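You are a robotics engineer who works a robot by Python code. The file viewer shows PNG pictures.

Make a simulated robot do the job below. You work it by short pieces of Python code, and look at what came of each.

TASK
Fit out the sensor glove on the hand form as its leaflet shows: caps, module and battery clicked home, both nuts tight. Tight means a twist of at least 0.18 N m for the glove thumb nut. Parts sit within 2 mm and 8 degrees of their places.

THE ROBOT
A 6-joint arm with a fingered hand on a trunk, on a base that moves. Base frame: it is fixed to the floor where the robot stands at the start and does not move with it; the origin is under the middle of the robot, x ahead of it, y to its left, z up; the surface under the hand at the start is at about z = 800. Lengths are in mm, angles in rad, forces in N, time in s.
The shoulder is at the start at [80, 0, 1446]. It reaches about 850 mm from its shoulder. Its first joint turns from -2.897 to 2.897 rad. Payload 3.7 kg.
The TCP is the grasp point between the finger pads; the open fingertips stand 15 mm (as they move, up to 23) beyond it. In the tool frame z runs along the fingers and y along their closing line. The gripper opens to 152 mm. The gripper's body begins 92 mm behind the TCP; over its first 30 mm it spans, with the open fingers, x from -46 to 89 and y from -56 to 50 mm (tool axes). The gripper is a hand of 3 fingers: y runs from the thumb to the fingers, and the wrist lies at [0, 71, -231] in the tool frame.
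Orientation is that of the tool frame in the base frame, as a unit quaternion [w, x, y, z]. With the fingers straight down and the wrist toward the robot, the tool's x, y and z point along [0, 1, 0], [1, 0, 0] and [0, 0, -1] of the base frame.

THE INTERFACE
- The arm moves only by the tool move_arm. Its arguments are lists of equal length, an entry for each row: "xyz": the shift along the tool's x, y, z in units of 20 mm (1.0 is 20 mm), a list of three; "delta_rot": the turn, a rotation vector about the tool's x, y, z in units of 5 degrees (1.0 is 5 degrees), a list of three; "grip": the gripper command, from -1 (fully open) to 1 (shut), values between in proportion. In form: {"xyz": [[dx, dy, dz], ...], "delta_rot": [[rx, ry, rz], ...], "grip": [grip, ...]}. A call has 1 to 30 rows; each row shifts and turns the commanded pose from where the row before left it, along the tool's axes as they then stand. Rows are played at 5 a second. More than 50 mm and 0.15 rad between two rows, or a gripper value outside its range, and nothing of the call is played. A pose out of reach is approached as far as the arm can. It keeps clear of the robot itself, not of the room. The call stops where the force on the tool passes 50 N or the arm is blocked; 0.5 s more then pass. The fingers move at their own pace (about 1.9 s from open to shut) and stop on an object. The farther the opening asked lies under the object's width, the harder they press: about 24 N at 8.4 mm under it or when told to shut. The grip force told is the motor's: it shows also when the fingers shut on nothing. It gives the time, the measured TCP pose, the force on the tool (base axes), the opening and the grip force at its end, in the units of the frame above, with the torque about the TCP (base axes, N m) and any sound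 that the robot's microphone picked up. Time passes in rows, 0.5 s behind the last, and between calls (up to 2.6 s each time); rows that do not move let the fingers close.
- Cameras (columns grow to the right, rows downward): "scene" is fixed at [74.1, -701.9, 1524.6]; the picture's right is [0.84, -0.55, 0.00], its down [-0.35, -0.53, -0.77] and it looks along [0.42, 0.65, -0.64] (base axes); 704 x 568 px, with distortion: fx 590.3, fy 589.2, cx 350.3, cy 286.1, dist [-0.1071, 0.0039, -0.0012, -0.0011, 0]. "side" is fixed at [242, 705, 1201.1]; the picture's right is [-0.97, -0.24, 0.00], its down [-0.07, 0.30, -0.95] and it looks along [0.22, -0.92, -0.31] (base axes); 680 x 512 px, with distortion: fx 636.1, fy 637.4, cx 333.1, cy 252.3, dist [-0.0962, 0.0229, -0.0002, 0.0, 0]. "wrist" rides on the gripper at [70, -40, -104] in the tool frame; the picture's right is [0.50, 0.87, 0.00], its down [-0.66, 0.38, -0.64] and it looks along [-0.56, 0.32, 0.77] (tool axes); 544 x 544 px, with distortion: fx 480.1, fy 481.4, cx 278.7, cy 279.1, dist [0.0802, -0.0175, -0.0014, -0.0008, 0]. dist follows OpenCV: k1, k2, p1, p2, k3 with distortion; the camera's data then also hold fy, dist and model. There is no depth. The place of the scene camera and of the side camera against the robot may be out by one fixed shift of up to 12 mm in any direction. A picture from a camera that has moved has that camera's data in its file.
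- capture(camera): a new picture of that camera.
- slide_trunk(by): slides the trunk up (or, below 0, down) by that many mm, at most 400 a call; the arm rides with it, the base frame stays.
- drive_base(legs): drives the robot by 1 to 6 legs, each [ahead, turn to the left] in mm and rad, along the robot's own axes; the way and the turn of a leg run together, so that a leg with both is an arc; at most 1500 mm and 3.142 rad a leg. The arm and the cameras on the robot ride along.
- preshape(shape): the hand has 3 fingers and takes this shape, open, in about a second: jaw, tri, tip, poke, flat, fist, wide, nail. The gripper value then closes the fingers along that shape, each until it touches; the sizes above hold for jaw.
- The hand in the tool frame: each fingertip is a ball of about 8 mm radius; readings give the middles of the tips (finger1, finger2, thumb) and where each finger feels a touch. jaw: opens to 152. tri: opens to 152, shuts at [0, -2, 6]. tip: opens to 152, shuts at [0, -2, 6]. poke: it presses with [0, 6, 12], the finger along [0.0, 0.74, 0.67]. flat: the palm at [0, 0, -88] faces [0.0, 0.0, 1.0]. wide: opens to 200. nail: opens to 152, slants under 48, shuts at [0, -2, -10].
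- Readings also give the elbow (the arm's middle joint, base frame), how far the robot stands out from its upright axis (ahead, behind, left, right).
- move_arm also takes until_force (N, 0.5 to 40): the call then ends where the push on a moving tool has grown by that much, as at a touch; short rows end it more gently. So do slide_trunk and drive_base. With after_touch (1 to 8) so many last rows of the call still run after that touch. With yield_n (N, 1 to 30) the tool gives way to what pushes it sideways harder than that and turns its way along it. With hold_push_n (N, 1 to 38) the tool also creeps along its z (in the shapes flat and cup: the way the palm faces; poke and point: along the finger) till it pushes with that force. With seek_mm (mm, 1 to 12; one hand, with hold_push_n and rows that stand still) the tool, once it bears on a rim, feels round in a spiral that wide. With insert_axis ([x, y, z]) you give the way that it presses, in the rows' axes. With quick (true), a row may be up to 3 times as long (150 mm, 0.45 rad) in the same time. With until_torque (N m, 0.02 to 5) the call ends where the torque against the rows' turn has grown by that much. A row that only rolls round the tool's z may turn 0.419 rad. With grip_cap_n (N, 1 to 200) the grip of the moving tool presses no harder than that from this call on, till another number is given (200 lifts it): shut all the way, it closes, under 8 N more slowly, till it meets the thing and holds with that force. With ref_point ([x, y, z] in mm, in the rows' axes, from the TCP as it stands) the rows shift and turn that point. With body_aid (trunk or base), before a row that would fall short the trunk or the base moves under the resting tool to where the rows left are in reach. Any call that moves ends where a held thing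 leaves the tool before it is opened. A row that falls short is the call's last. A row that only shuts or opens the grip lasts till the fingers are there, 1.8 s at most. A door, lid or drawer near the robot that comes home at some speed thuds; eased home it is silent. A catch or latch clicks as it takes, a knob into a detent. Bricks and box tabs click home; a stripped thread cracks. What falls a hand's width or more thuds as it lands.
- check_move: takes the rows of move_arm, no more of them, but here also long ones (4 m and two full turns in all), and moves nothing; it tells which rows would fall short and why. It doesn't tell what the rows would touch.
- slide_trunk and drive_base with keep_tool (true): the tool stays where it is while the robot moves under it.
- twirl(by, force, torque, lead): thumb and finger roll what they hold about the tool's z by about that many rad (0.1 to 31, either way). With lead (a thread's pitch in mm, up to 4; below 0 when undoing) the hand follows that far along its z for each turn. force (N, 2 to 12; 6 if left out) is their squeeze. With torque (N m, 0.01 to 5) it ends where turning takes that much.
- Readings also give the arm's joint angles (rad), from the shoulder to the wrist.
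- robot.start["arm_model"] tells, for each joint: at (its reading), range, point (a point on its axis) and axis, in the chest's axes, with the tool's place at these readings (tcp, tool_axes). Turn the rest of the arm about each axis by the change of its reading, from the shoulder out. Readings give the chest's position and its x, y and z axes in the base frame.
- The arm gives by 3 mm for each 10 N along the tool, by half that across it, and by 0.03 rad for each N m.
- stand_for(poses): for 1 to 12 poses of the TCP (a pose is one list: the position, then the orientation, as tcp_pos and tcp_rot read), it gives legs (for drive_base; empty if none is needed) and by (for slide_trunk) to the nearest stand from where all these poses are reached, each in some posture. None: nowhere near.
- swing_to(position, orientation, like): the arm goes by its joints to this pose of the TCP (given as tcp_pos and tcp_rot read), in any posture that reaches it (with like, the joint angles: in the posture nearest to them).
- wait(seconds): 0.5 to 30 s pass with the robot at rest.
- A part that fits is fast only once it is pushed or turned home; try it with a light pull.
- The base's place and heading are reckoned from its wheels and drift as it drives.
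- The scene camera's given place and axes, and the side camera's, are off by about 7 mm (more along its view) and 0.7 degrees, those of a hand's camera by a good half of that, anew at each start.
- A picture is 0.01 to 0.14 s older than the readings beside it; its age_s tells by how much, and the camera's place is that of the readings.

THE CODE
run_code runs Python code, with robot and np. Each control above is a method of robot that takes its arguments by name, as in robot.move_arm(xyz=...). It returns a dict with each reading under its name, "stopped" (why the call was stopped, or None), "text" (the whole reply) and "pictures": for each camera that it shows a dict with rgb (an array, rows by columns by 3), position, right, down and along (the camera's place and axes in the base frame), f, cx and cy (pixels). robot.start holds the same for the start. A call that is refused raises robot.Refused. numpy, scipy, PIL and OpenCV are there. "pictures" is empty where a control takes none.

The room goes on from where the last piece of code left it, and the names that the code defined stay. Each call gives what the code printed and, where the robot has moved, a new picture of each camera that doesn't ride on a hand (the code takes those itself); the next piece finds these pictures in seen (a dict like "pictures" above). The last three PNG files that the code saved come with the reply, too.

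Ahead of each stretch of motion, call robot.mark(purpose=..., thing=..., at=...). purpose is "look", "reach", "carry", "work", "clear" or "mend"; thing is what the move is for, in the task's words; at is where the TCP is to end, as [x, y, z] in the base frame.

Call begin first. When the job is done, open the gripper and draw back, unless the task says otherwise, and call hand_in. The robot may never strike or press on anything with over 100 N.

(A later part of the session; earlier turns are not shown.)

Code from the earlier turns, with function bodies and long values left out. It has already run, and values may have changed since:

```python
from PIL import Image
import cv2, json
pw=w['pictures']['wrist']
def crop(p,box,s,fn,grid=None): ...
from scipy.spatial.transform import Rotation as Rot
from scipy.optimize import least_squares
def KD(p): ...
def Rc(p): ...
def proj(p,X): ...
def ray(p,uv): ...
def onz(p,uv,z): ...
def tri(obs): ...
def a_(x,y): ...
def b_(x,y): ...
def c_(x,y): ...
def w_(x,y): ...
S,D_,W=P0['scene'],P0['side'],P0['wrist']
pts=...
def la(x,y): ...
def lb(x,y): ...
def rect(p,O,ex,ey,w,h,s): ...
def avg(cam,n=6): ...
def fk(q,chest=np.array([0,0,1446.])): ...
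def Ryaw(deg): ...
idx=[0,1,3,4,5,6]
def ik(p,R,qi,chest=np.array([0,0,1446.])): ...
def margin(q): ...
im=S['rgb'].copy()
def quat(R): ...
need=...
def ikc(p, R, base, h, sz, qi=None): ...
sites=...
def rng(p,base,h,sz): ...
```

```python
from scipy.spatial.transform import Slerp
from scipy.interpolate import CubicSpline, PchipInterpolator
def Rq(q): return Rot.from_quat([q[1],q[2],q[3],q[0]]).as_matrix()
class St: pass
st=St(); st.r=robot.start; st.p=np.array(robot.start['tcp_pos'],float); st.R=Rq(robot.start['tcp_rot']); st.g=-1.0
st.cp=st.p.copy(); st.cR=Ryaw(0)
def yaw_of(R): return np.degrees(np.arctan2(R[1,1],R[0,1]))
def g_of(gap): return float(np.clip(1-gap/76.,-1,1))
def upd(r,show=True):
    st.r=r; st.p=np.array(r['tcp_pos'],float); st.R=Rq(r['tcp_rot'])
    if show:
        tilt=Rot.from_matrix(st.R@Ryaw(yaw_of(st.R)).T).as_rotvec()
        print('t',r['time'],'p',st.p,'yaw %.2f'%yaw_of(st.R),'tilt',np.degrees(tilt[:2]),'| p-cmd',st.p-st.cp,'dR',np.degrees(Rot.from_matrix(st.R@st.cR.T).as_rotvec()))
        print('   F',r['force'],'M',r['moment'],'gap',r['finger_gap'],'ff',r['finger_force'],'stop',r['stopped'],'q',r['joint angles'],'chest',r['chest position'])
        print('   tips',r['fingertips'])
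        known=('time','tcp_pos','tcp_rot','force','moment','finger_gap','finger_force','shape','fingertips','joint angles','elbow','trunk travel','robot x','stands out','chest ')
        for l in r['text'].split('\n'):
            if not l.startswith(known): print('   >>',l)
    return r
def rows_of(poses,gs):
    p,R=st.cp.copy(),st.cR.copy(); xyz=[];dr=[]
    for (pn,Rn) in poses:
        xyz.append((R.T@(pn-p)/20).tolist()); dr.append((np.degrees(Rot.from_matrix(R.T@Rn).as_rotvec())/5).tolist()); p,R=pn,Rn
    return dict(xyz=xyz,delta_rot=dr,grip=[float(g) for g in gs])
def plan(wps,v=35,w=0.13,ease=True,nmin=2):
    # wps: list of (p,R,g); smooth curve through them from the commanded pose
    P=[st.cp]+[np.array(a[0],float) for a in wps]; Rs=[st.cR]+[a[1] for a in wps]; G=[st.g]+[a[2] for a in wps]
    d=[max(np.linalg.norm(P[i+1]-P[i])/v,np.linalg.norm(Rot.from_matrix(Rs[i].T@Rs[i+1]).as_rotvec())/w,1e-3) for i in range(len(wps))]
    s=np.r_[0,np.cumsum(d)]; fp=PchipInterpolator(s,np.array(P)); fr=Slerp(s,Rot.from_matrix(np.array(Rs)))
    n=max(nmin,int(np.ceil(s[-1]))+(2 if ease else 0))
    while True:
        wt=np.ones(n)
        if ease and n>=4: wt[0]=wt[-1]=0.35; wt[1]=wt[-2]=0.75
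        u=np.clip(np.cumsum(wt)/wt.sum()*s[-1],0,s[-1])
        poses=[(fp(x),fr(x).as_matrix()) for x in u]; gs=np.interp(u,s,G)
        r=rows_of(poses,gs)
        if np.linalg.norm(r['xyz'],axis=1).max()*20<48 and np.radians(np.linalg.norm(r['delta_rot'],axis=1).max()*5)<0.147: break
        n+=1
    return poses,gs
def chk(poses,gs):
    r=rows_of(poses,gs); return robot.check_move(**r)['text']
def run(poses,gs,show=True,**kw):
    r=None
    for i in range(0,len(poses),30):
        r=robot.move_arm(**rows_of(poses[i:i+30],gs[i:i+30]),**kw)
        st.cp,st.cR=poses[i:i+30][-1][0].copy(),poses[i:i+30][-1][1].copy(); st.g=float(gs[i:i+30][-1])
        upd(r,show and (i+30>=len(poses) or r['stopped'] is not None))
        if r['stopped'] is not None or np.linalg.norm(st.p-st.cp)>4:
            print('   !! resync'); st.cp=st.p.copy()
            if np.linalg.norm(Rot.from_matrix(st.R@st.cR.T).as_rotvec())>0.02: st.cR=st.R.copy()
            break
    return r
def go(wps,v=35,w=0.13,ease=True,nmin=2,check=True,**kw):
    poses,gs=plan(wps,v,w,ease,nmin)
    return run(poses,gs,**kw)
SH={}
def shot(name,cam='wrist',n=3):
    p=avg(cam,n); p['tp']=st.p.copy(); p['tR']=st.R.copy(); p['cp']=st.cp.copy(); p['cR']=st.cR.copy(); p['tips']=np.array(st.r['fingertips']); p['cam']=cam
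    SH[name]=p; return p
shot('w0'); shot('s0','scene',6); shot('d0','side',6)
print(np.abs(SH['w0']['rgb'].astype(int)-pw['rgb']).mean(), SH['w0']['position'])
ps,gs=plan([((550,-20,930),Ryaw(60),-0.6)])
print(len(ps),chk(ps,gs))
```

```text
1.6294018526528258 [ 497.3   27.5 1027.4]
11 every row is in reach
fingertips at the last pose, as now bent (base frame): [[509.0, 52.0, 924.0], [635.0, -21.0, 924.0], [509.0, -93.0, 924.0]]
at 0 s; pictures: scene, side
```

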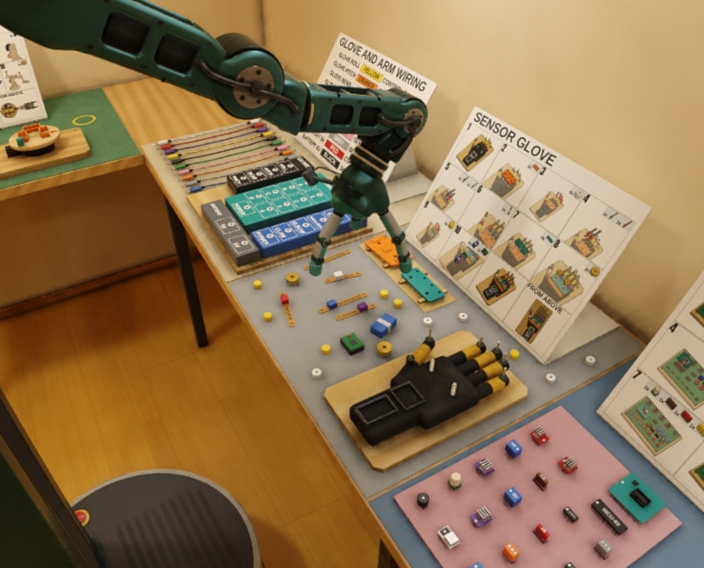

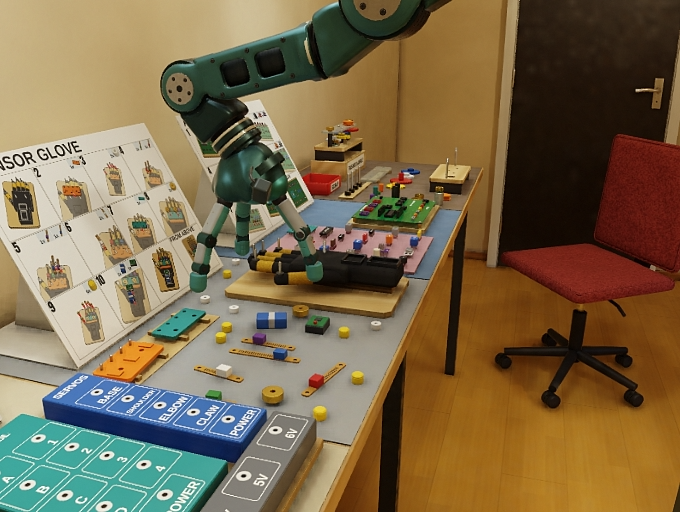

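```python
robot.mark(purpose='reach',thing='orange base plate',at=[660,65,815])
go([((550,-20,930),Ryaw(55),-0.8)])
p=shot('w1'); shot('s1','scene'); shot('d1','side')
crop(p,(0,0,544,544),2.5,'w.png',50)
```

```text
t 2.5 p [550.7 -19.6 929.2] yaw 54.98 tilt [-0.11  0.03] | p-cmd [ 0.7  0.4 -0.8] dR [-0.11  0.03 -0.02]
   F [-0.2, -0.7, -0.5] M [0.01, 0.03, 0.01] gap 134.5 ff 0.0 stop None q [-0.075, 0.735, 0.0, 0.754, -0.56, -1.922, -0.963] chest [1.1, 0.6, 1446.1]
   tips [[65.6, 37.9, 6.2], [-65.9, 37.7, 6.0], [-0.4, -76.2, 6.5]]
   >> joints allow a turn about the tool's z of: [0.524, -1.92]
at 2 s; pictures: scene, side, w.png
```

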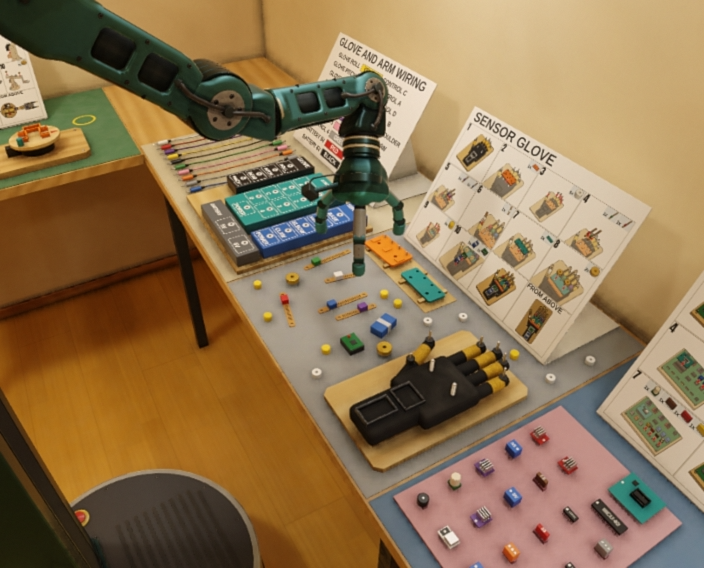

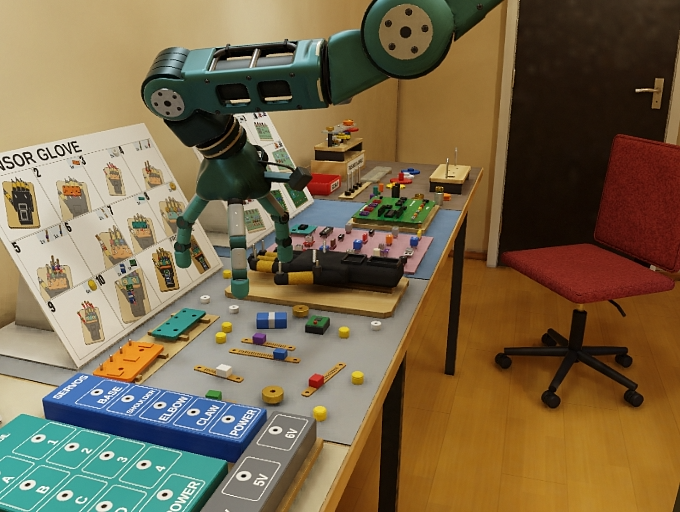

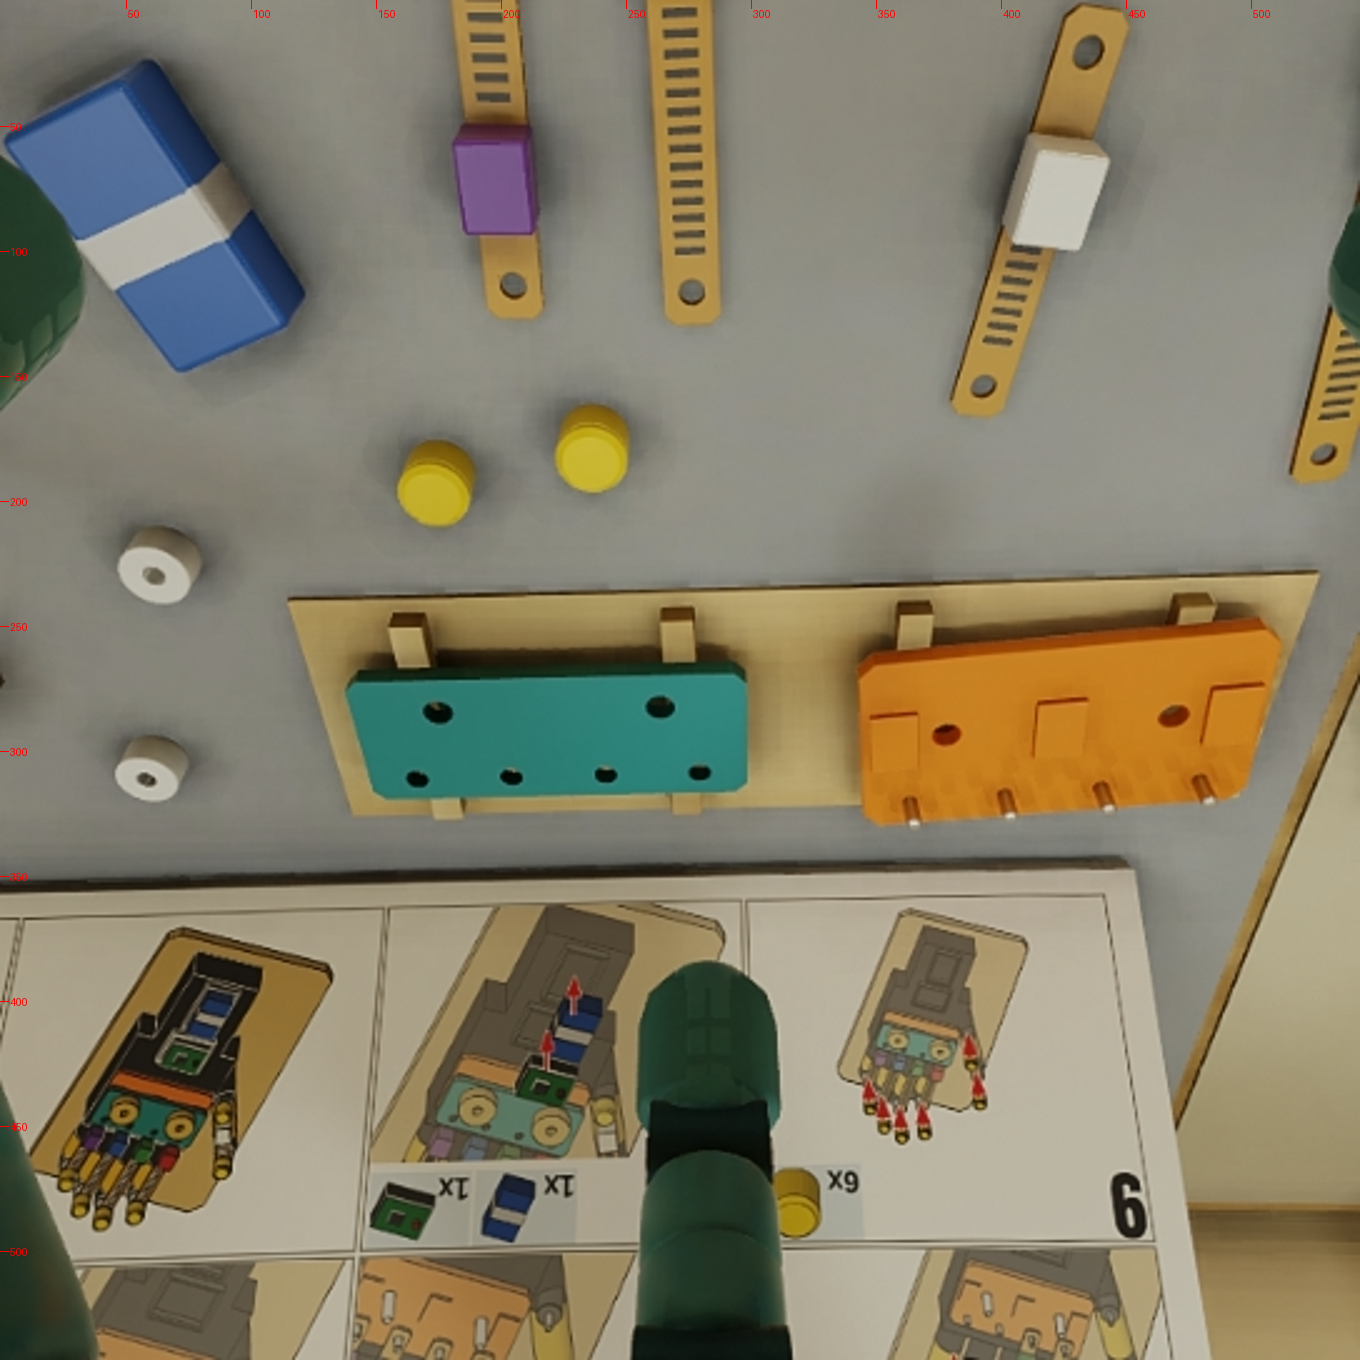

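```python
ps,gs=plan([((592,25,900),Ryaw(112),-0.3)])
print(chk(ps,gs))
run(ps,gs)
p=shot('w2'); shot('s2','scene'); shot('d2','side')
crop(p,(0,0,544,544),2.5,'w.png',50)
```

```text
every row is in reach
fingertips at the last pose, as now bent (base frame): [[517.0, 35.0, 893.0], [640.0, 84.0, 893.0], [622.0, -47.0, 893.0]]
t 5.0 p [592.6  22.2 901.4] yaw 112.01 tilt [-0.13  0.09] | p-cmd [ 0.6 -2.8  1.4] dR [-0.13  0.09  0.01]
   F [0.1, -0.3, 0.1] M [0.01, 0.01, 0.0] gap 99.9 ff 0.0 stop None q [-0.183, 0.675, 0.0, 0.757, -0.705, -1.339, -1.641] chest [1.0, 0.8, 1446.1]
   tips [[49.1, 30.1, 7.1], [-50.0, 29.1, 7.3], [0.5, -57.6, 6.8]]
   >> joints allow a turn about the tool's z of: [0.349, -1.047]
at 5 s; pictures: scene, side, w.png
```

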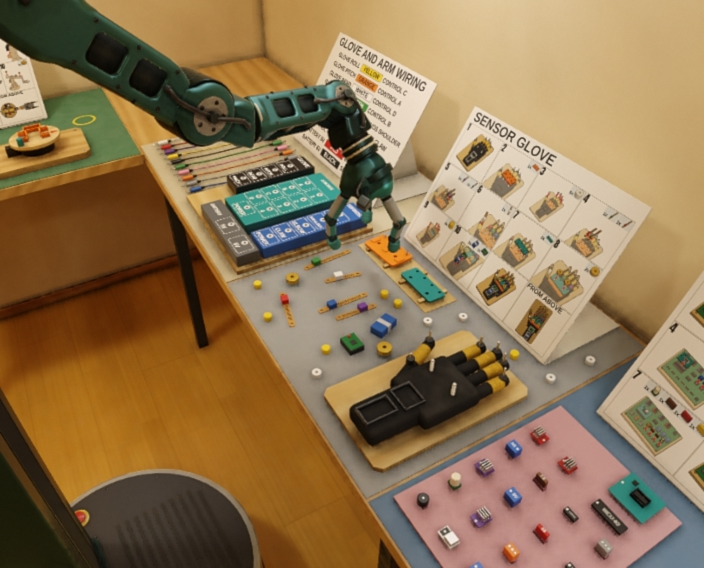

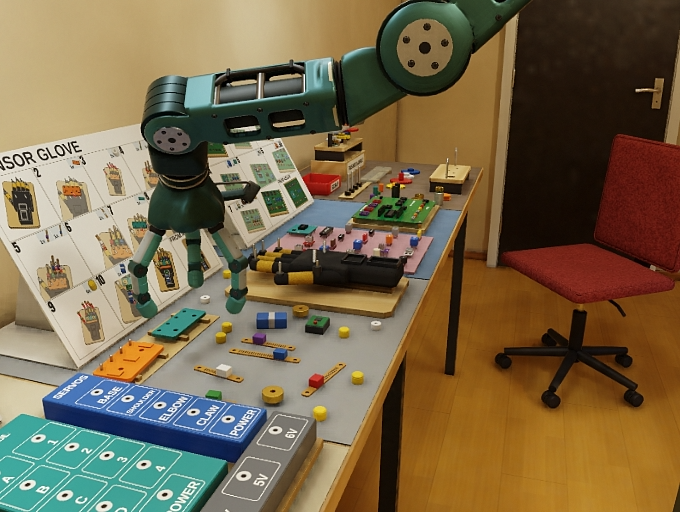

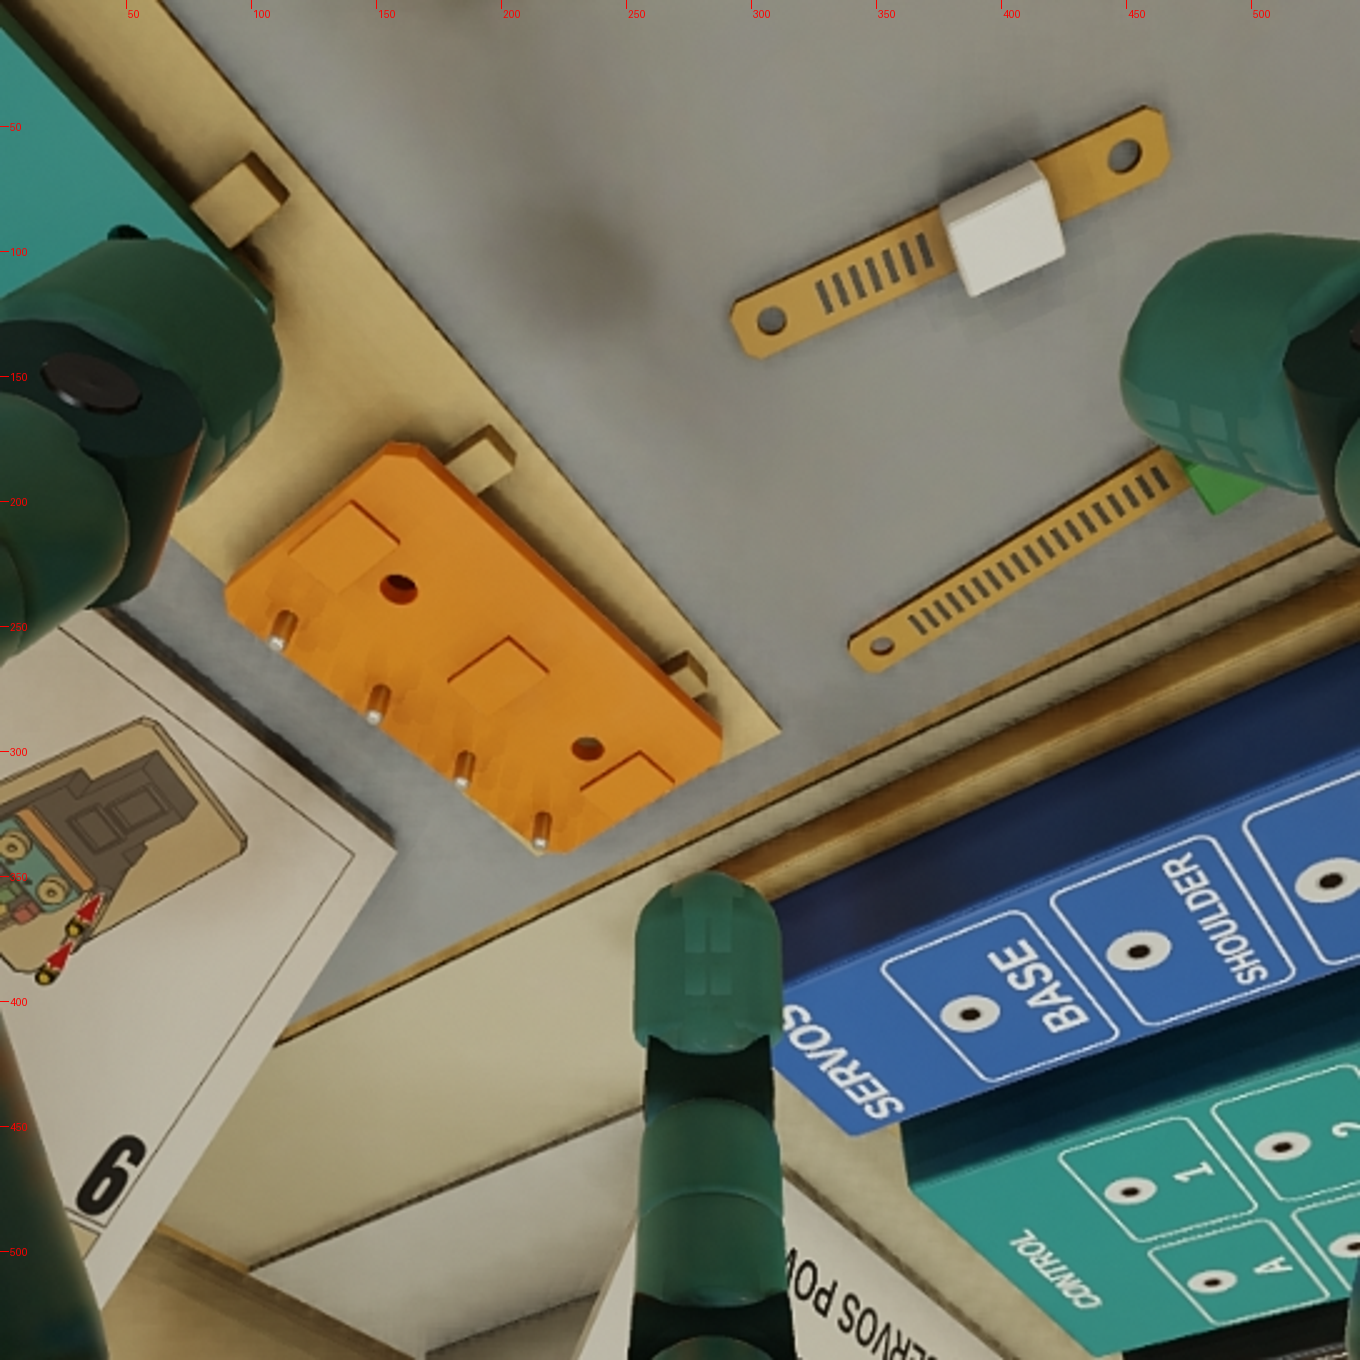

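```python
for n in ['w0','w1','w2']:
    p=SH[n]
    print(n,p['position'],p['tR'].T@(p['position']-p['tp']), np.degrees(Rot.from_matrix(p['tR'].T@Rc(p)).as_rotvec()), '| cmd', p['cR'].T@(p['position']-p['cp']))
    q=np.array({'w0':robot.start['joint angles'],'w1':[-0.075, 0.735, 0.0, 0.754, -0.56, -1.922, -0.963],'w2':st.r['joint angles']}[n]); T=fk(q); print('   fk',T[:3,3],yaw_of(T[:3,:3]),p['tp'])
Rn=np.array([[0.5,0.866,0],[-0.663,0.383,-0.643],[-0.557,0.321,0.766]]).T
print(np.degrees(Rot.from_matrix(Rn).as_rotvec()))
print(robot.check_move(xyz=[[0,0,0]],delta_rot=[[0,0,0]],grip=[st.g])['text'])
print(st.cp+st.cR@np.array(st.r['fingertips']).T[:,0], st.p+st.R@np.array(st.r['fingertips']).T[:,0])
print(st.r['text'])
```

```text
w0 [ 497.3   27.5 1027.4] [  66.9   -38.35 -104.35] [-36.24 -20.81  57.4 ] | cmd [  67.1  -38.4 -104.2]
   fk [535.94 -40.51 923.07] -0.02668106668473126 [535.7 -39.6 923.2]
w1 [ 471.1  -14.  1031.8] [  68.34  -41.29 -102.56] [-36.14 -20.91  57.41] | cmd [  68.07  -40.34 -101.8 ]
   fk [550.69 -19.98 929.7 ] 54.96327936547424 [550.7 -19.6 929.2]
w2 [ 544.6  -39.5 1005. ] [  67.87  -39.37 -103.38] [-36.23 -20.86  57.4 ] | cmd [  68.11  -42.05 -105.  ]
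   fk [592.01  23.97 900.13] 112.13628473764633 [592.6  22.2 901.4]
[-36.22 -20.93  57.45]
every row is in reach
fingertips at the last pose, as now bent (base frame): [[536.0, 32.0, 892.0], [628.0, 70.0, 892.0], [614.0, -30.0, 892.0]]
[535.2   34.52 892.9 ] [535.79  31.69 894.37]
time: 5.0
tcp_pos: [592.6, 22.2, 901.4]
tcp_rot: [-0.001, -0.191, 0.982, -0.001]
force: [0.1, -0.3, 0.1]
moment: [0.01, 0.01, 0.0]
finger_gap: 99.9
finger_force: 0.0
shape: jaw
fingertips: [[49.1, 30.1, 7.1], [-50.0, 29.1, 7.3], [0.5, -57.6, 6.8]]
joint angles: [-0.183, 0.675, 0.0, 0.757, -0.705, -1.339, -1.641]
elbow: [316.7, 44.0, 1202.8]
joints allow a turn about the tool's z of: [0.349, -1.047]
trunk travel left (down, up): [-806.0, 34.0]
robot x, y, heading: [-0.8, 1.5, 0.003]
stands out: [652.0, 268.0, 304.0, 304.0]
chest position: [1.0, 0.8, 1446.1]
chest axes: [[1.0, 0.0, -0.0001], [0.0, 1.0, 0.0], [0.0001, 0.0, 1.0]]
at 5 s; pictures: scene, side
```

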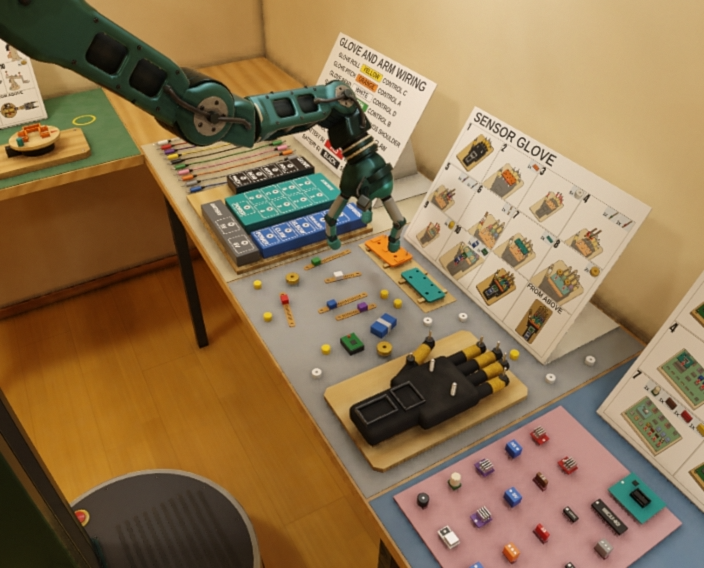

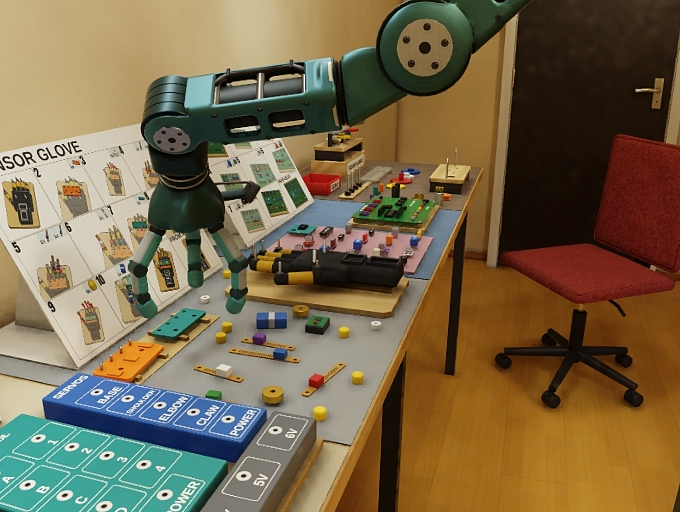

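```python
from scipy.ndimage import map_coordinates, gaussian_filter
def k_(x,y,s=2.5,o=(0,0)): return (o[0]+x/s-0.5,o[1]+y/s-0.5)
OBS={}  # name -> {shot: uv}
cm={id(S):'s0',id(D_):'d0',id(W):'w0'}
for k,o in pts.items():
    OBS[k]={cm[id(p)]:uv for p,uv in o}
del OBS['f1']['d0']
def add(sh,d,s=2.5,o=(0,0)):
    for k,v in d.items(): OBS.setdefault(k,{})[sh]=k_(v[0],v[1],s,o)
add('w1',dict(purR=(513,286),blueR=(691,292),whL=(1087,52),whR=(983,386),grR=(1323,453),cap1=(591,461),cap2=(435,495),sp1=(154,575),sp2=(146,779),
 tealA=(660,707),tealB=(438,713),teal1=(699,772),teal2=(606,774),teal3=(511,776),teal4=(417,779),orA=(1173,716),orB=(946,734),
 op1=(1209,799),op2=(1109,806),op3=(1010,814),op4=(914,821),mat1=(289,600),mat2=(1319,573),mat3=(352,815),lf1=(1105,896),lf2=(745,901),lf3=(386,908),lf4=(21,919)))
add('w2',dict(whL=(1124,155),whR=(771,320),grR=(882,645),orA=(588,748),orB=(398,589),op1=(541,843),op2=(462,781),op3=(374,716),op4=(277,645),mat2=(781,732),lf1=(354,855),
 jBASE=(970,1014),jSH=(1139,951),jEL=(1330,880)))
add('w0',dict(mat1=(672,579),mat3=(842,667),lf3=(921,712),lf4=(730,855)),2)
add('s0',dict(grR=(677,187),grL=(428,287),jEL=(425,29),mat1=(1144,557),mat2=(741,151),mat3=(1330,482)),6,(235,220))
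add('d0',dict(jBASE=(52,729),jSH=(191,758),jEL=(337,788),mat1=(607,388),op1=(72,602),op2=(117,564),op3=(160,527),op4=(202,493)),4.5,(85,230))
RCN=Rot.from_matrix(Rn).as_matrix(); TCN=np.array([70,-40,-104.])
HE=dict(R=RCN.copy(),t=TCN.copy())
FIX={'scene':(np.array(S['position']),Rc(S)),'side':(np.array(D_['position']),Rc(D_))}
FIX0=dict(FIX)
def mk(p,pos,R):
    q=dict(p); q['position']=pos; q['right'],q['down'],q['along']=R.T; return q
def cam(n):
    p=SH[n]
    if p['cam']=='wrist':
        tp,tR=p.get('ep',p['pp']),p.get('eR',p['pR'])
        return mk(p,tp+tR@HE['t'],tR@HE['R'])
    return mk(p,*FIX[p['cam']])
SH['w0']['pp']=np.array([536.1,-40.1,923.2]);SH['w1']['pp']=np.array([550.6,-20.2,929.8]);SH['w2']['pp']=np.array([592.5,24.0,900.4])
for n in ['w0','w1','w2']: SH[n]['pR']=SH[n]['tR']
LM={}
def ba(ws,names=None,he=True,fix=True,sp=0.6,sr=0.0015,verbose=True,extra=None):
    names=[k for k in (names or OBS) if sum((s in ws or SH[s]['cam']!='wrist') for s in OBS[k])>=2]
    X0=np.array([LM[k] if k in LM else tri([(cam(s),uv) for s,uv in OBS[k].items() if (s in ws or SH[s]['cam']!='wrist')])[0] for k in names])
    shots=sorted({s for k in names for s in OBS[k] if (s in ws or SH[s]['cam']!='wrist')})
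    I={s:([i for i,k in enumerate(names) if s in OBS[k]]) for s in shots}
    U={s:np.array([OBS[names[i]][s] for i in I[s]]) for s in shots}
    nw=len(ws)
    def unpack(x):
        HE['t']=TCN+x[0:3];HE['R']=RCN@Rot.from_rotvec(x[3:6]/200).as_matrix()
        for j,c in enumerate(['scene','side']):
            FIX[c]=(FIX0[c][0]+x[6+6*j:9+6*j],Rot.from_rotvec(x[9+6*j:12+6*j]/200).as_matrix()@FIX0[c][1])
        for j,s in enumerate(ws):
            d=x[18+6*j:24+6*j]; SH[s]['ep']=SH[s]['pp']+d[:3]; SH[s]['eR']=Rot.from_rotvec(d[3:]/200).as_matrix()@SH[s]['pR']
        return x[18+6*nw:].reshape(-1,3)
    def f(x):
        X=unpack(x); r=[x[0:3]/3.,x[3:6]/200/0.006]
        for j in range(2): r+=[x[6+6*j:9+6*j]/9,x[9+6*j:12+6*j]/200/0.012]
        for j,s in enumerate(ws): r+=[x[18+6*j:21+6*j]/SH[s].get('sp',sp),x[21+6*j:24+6*j]/200/SH[s].get('sr',sr)]
        for s in shots:
            e=(proj(cam(s),X[I[s]])-U[s]).ravel()/0.35
            r.append(np.sign(e)*np.sqrt(2*4*(np.sqrt(1+e*e/4)-1)))
        if extra: r.append(extra(dict(zip(names,X))))
        return np.concatenate(r)
    x0=np.r_[np.zeros(18+6*nw),X0.ravel()]
    res=least_squares(f,x0,method='lm',diff_step=None)
    X=unpack(res.x); LM.update(dict(zip(names,X)))
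    C=np.linalg.inv(res.jac.T@res.jac); sd=np.sqrt(np.diag(C))
    if verbose:
        print('HE t',HE['t'],'+-',sd[:3],'rot',np.degrees(res.x[3:6]/200),'+-',np.degrees(sd[3:6]/200))
        for j,c in enumerate(['scene','side']): print(c,res.x[6+6*j:9+6*j],np.degrees(res.x[9+6*j:12+6*j]/200))
        for j,s in enumerate(ws): print(s,SH[s]['ep'],res.x[18+6*j:21+6*j],np.degrees(res.x[21+6*j:24+6*j]/200))
        for s in shots:
            e=proj(cam(s),X[I[s]])-U[s]; print(s,'rms %.2f'%np.sqrt((e**2).mean()),[(names[i],e[j].round(1).tolist()) for j,i in enumerate(I[s]) if np.linalg.norm(e[j])>1])
    return res
res=ba(['w0','w1','w2'])
for k,v in LM.items(): print(k,v)
```

```text
HE t [  70.98  -40.74 -105.23] +- [0.7  0.71 2.77] rot [-0.09 -0.23  0.08] +- [0.13 0.18 0.2 ]
scene [ 6.4  -4.54 -7.58] [-0.62 -0.19  0.1 ]
side [ 3.22  0.89 -3.46] [-0.31  0.44  0.12]
w0 [536.37 -40.08 923.62] [0.27 0.02 0.42] [ 0.01  0.01 -0.01]
w1 [550.14 -20.43 929.63] [-0.46 -0.23 -0.17] [-0.   -0.02 -0.01]
w2 [592.65  24.23 900.2 ] [ 0.15  0.23 -0.2 ] [ 0. -0. -0.]
d0 rms 0.12 []
s0 rms 0.20 []
w0 rms 0.18 []
w1 rms 0.22 []
w2 rms 0.15 []
nut1 [ 506.84 -164.17  812.61]
nut2 [467.95  82.63 811.95]
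sp1 [ 611.56 -149.02  808.88]
sp2 [ 672.08 -174.68  809.02]
sp3 [ 385.99 -147.9   808.61]
sp4 [ 695.13 -362.65  809.33]
cap1 [590.07 -47.42 810.57]
cap2 [595.28 -81.8  810.68]
cap3 [ 425.93 -110.58  810.26]
cap4 [380.35  13.4  809.91]
cap5 [404.91 104.18 809.7 ]
cap6 [ 682.67 -291.84  811.34]
tealA [656.39 -40.33 812.82]
tealB [653.24 -94.32 812.83]
teal1 [678.8  -32.81 812.89]
teal2 [677.23 -56.62 813.17]
teal3 [676.16 -80.64 812.84]
teal4 [ 674.44 -104.66  813.15]
orA [670.12  83.   812.61]
orB [671.33  29.15 812.66]
thumbtip [ 556.88 -215.28  866.88]
thumbbase [ 500.76 -238.92  866.26]
f1 [ 618.96 -270.33  866.39]
f2 [ 631.1  -293.81  867.24]
f3 [ 622.77 -317.24  866.84]
f4 [ 600.65 -340.15  866.75]
studA [ 514.72 -272.24  873.39]
blueL [471.69 -19.06 801.64]
blueR [560.59 -23.58 801.43]
purL [488.5  -51.83 801.68]
purR [556.26 -58.14 801.66]
whL [526.25  47.88 801.47]
whR [585.32  34.47 801.62]
redA [433.14  57.29 801.39]
redB [409.8  -21.   801.55]
grR [608.38 106.79 801.2 ]
op1 [691.4   92.42 820.97]
op2 [691.97  68.55 820.67]
op3 [692.6   44.52 820.94]
op4 [693.1   20.79 821.21]
mat1 [ 625.62 -125.31  801.33]
mat2 [639.78 113.58 801.04]
mat3 [ 697.57 -130.04  801.32]
lf1 [735.57  74.83 812.47]
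lf3 [ 725.57 -126.22  811.31]
lf4 [ 722.95 -230.14  808.87]
jBASE [637.55 181.08 839.57]
jSH [597.59 183.48 839.41]
jEL [557.78 185.59 839.17]
at 5 s; pictures: none, as the robot has not moved
```

```python
c1=cam('w1');c2=cam('w2')
def topview(c,z,cen,half,s=10,head=0):
    # picture with base +x up, +y left (turned by head)
    h=np.radians(head); fx=np.array([np.cos(h),np.sin(h),0]); fy=np.array([-np.sin(h),np.cos(h),0])
    O=np.array([cen[0],cen[1],z])+fx*half[0]+fy*half[1]
    im=Image.fromarray(rect(c,O,-fy,-fx,2*half[1],2*half[0],s))
    from PIL import ImageDraw
    d=ImageDraw.Draw(im)
    for t in range(-int(half[1]//10)*10,int(half[1])+1,10):
        x=(half[1]-t)*s; d.line([(x,0),(x,10)],fill=(255,0,0)); d.text((x+2,10),str(t),fill=(255,0,0))
    for t in range(-int(half[0]//10)*10,int(half[0])+1,10):
        y=(half[0]-t)*s; d.line([(0,y),(10,y)],fill=(255,0,0)); d.text((12,y-5),str(t),fill=(255,0,0))
    return im
oc=(LM['orA']+LM['orB'])/2
a=topview(c1,812.7,oc,(40,60),10,1.3); b=topview(c2,812.7,oc,(40,60),10,1.3)
im=Image.new('RGB',(1200,1600)); im.paste(a,(0,0)); im.paste(b,(0,800)); im.save('a.png')
print(oc)
print('leg',tri([(cam('s0'),(388,552)),(cam('d0'),(394,385))]), onz(cam('d0'),(394,372),750),onz(cam('s0'),(384,548),740))
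```

```text
[670.73  56.07 812.64]
leg (array([ 381.92, -372.66,  578.88]), [array([ 0.5, -0.3]), array([0.4, 0.2])]) [ 350.41 -111.81  750.  ] [ 328.14 -422.35  740.  ]
at 5 s; pictures: a.png
```

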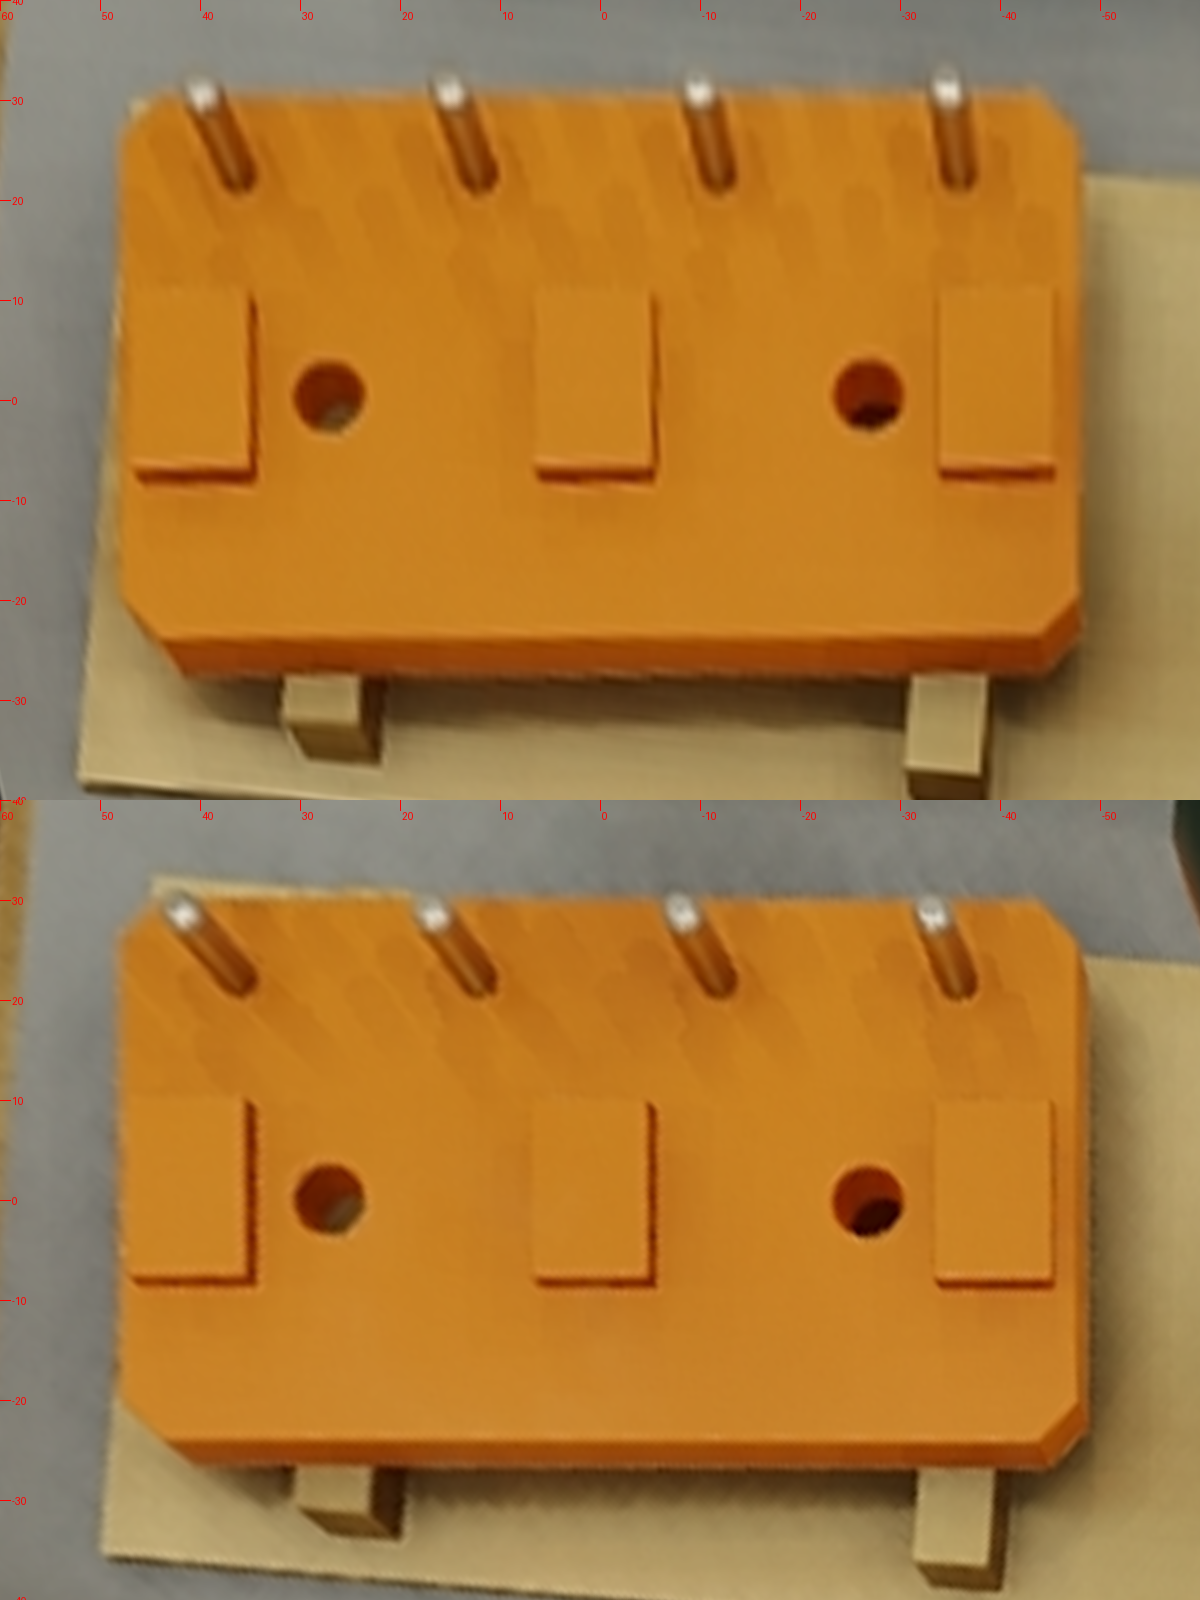

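```python
robot.mark(purpose='reach',thing='orange base plate',at=[592,24,900])
r=robot.drive_base(legs=[[190,-0.7]],keep_tool=True)
upd(r); print(r['text'])
p=shot('w3'); shot('s3','scene'); shot('d3','side')
crop(p,(0,0,544,544),2.5,'w.png',50)
```

```text
t 11.4 p [584.4  27.5 900.2] yaw 112.15 tilt [-0.09 -0.13] | p-cmd [-7.6  2.5  0.2] dR [-0.09 -0.13  0.15]
   F [0.5, -0.3, 0.1] M [0.04, -0.03, -0.01] gap 99.8 ff 0.1 stop None q [-1.257, 0.271, 0.0, 1.449, -0.71, -1.794, -1.534] chest [167.2, -61.6, 1445.7]
   tips [[49.1, 30.1, 7.1], [-50.0, 29.1, 7.3], [0.5, -57.6, 6.8]]
time: 11.4
tcp_pos: [584.4, 27.5, 900.2]
tcp_rot: [0.001, -0.192, 0.981, -0.001]
force: [0.5, -0.3, 0.1]
moment: [0.04, -0.03, -0.01]
finger_gap: 99.8
finger_force: 0.1
shape: jaw
fingertips: [[49.1, 30.1, 7.1], [-50.0, 29.1, 7.3], [0.5, -57.6, 6.8]]
joint angles: [-1.257, 0.271, 0.0, 1.449, -0.71, -1.794, -1.534]
elbow: [333.6, -46.4, 1125.0]
trunk travel left (down, up): [-806.0, 34.0]
robot x, y, heading: [164.8, -61.5, -0.697]
stands out: [343.0, 268.0, 425.0, 304.0]
chest position: [167.2, -61.6, 1445.7]
chest axes: [[0.7662, -0.6426, 0.0], [0.6426, 0.7662, -0.0002], [0.0001, 0.0001, 1.0]]
at 11 s; pictures: scene, side, w.png
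```

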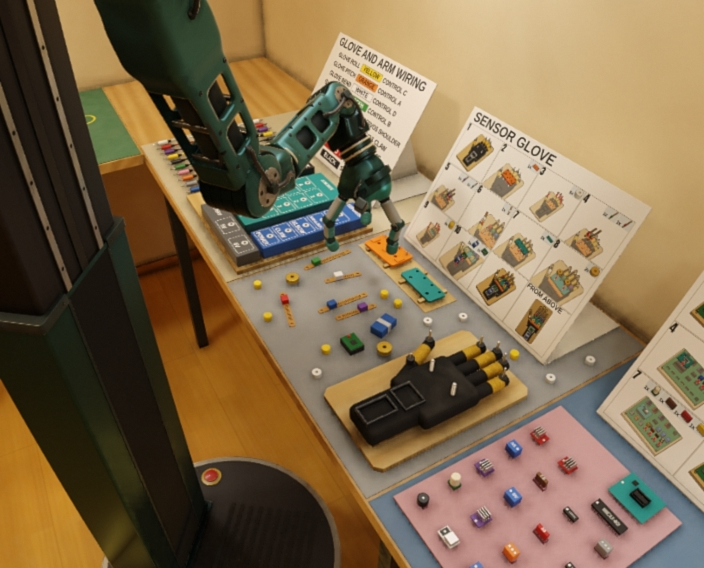

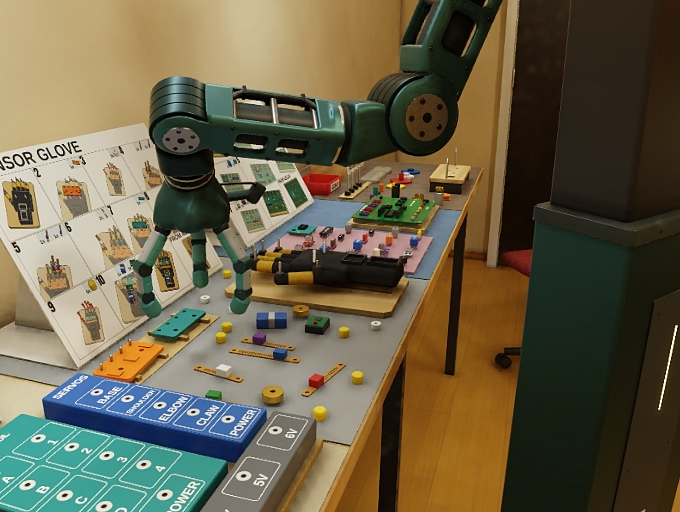

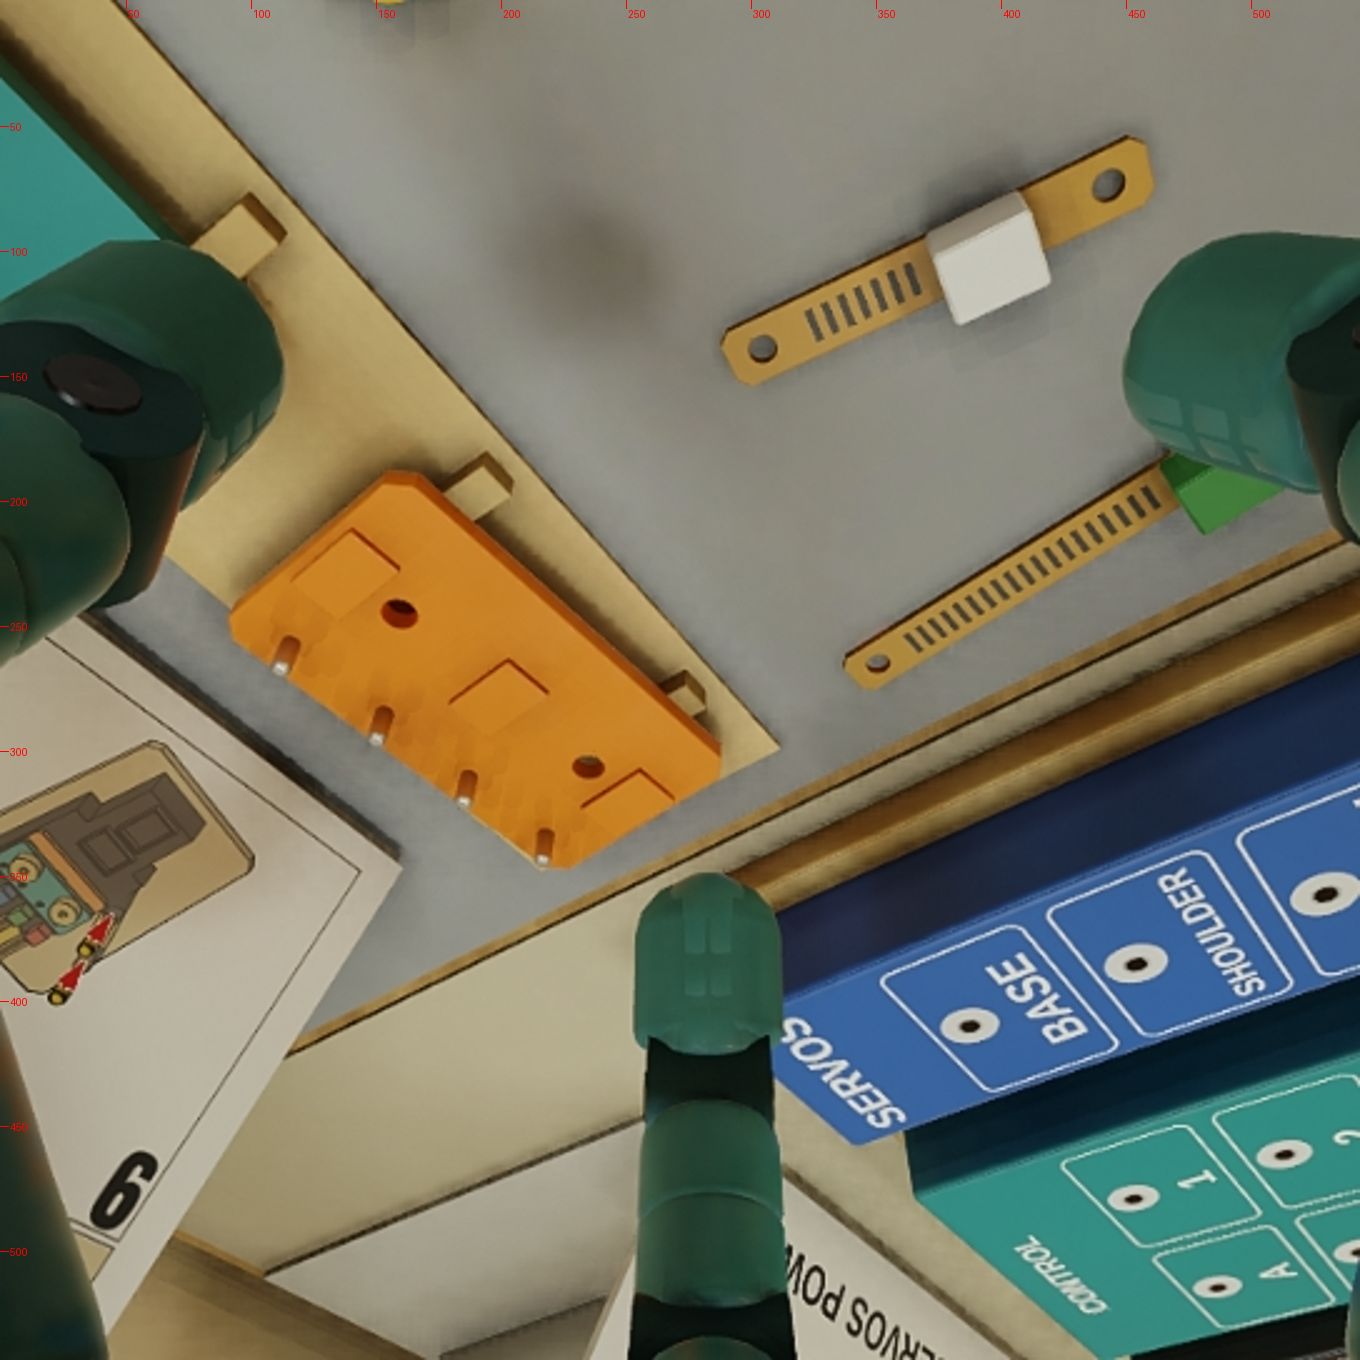

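```python
add('w3',dict(whL=(1108,184),whR=(762,348),grR=(878,662),orA=(588,767),orB=(399,613),op1=(543,859),op2=(464,800),op3=(377,738),op4=(280,668),mat2=(780,747),lf1=(360,871),
 jBASE=(969,1026),jSH=(1136,963),jEL=(1326,894)))
SH['w3']['pp']=st.p.copy();SH['w3']['pR']=st.R.copy();SH['w3']['sp']=5;SH['w3']['sr']=0.01
res=ba(['w0','w1','w2','w3'])
BASE=dict(xy=np.array([166.5,-61.7]),h=-0.698,z=1446.)
def fkw(q,z=None):
    T=fk(np.array(q),np.array([0,0,BASE['z'] if z is None else z])); A=np.eye(4); A[:3,:3]=Rot.from_euler('z',BASE['h']).as_matrix(); A[:2,3]=BASE['xy']; return A@T
T=fkw(st.r['joint angles']); print(T[:3,3],yaw_of(T[:3,:3]))
print(robot.check_move(xyz=[[0,0,0]],delta_rot=[[0,0,0]],grip=[st.g])['text'])
print((st.p+np.array(st.r['fingertips'])@st.R.T))
```

```text
HE t [  71.01  -40.78 -105.26] +- [0.69 0.71 2.77] rot [-0.09 -0.23  0.08] +- [0.13 0.18 0.2 ]
scene [ 6.32 -4.75 -7.91] [-0.61 -0.2   0.12]
side [ 3.01  0.77 -3.54] [-0.31  0.42  0.13]
w0 [536.36 -40.1  923.61] [0.26 0.   0.41] [ 0.01  0.01 -0.  ]
w1 [550.14 -20.39 929.63] [-0.46 -0.19 -0.17] [-0.   -0.02  0.  ]
w2 [592.61  24.29 900.21] [ 0.11  0.29 -0.19] [0.   0.   0.01]
w3 [587.8   21.46 899.63] [ 3.4  -6.04 -0.57] [-0.04 -0.14 -0.9 ]
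d0 rms 0.12 []
s0 rms 0.20 []
w0 rms 0.18 []
w1 rms 0.23 []
w2 rms 0.15 []
w3 rms 0.11 []
[585.17  27.48 900.54] 112.12016188953719
every row is in reach
fingertips at the last pose, as now bent (base frame): [[527.0, 35.0, 893.0], [620.0, 73.0, 893.0], [607.0, -27.0, 893.0]]
[[527.59  36.86 892.95]
 [619.76  73.29 892.91]
 [605.67 -26.05 893.53]]
at 11 s; pictures: scene, side
```

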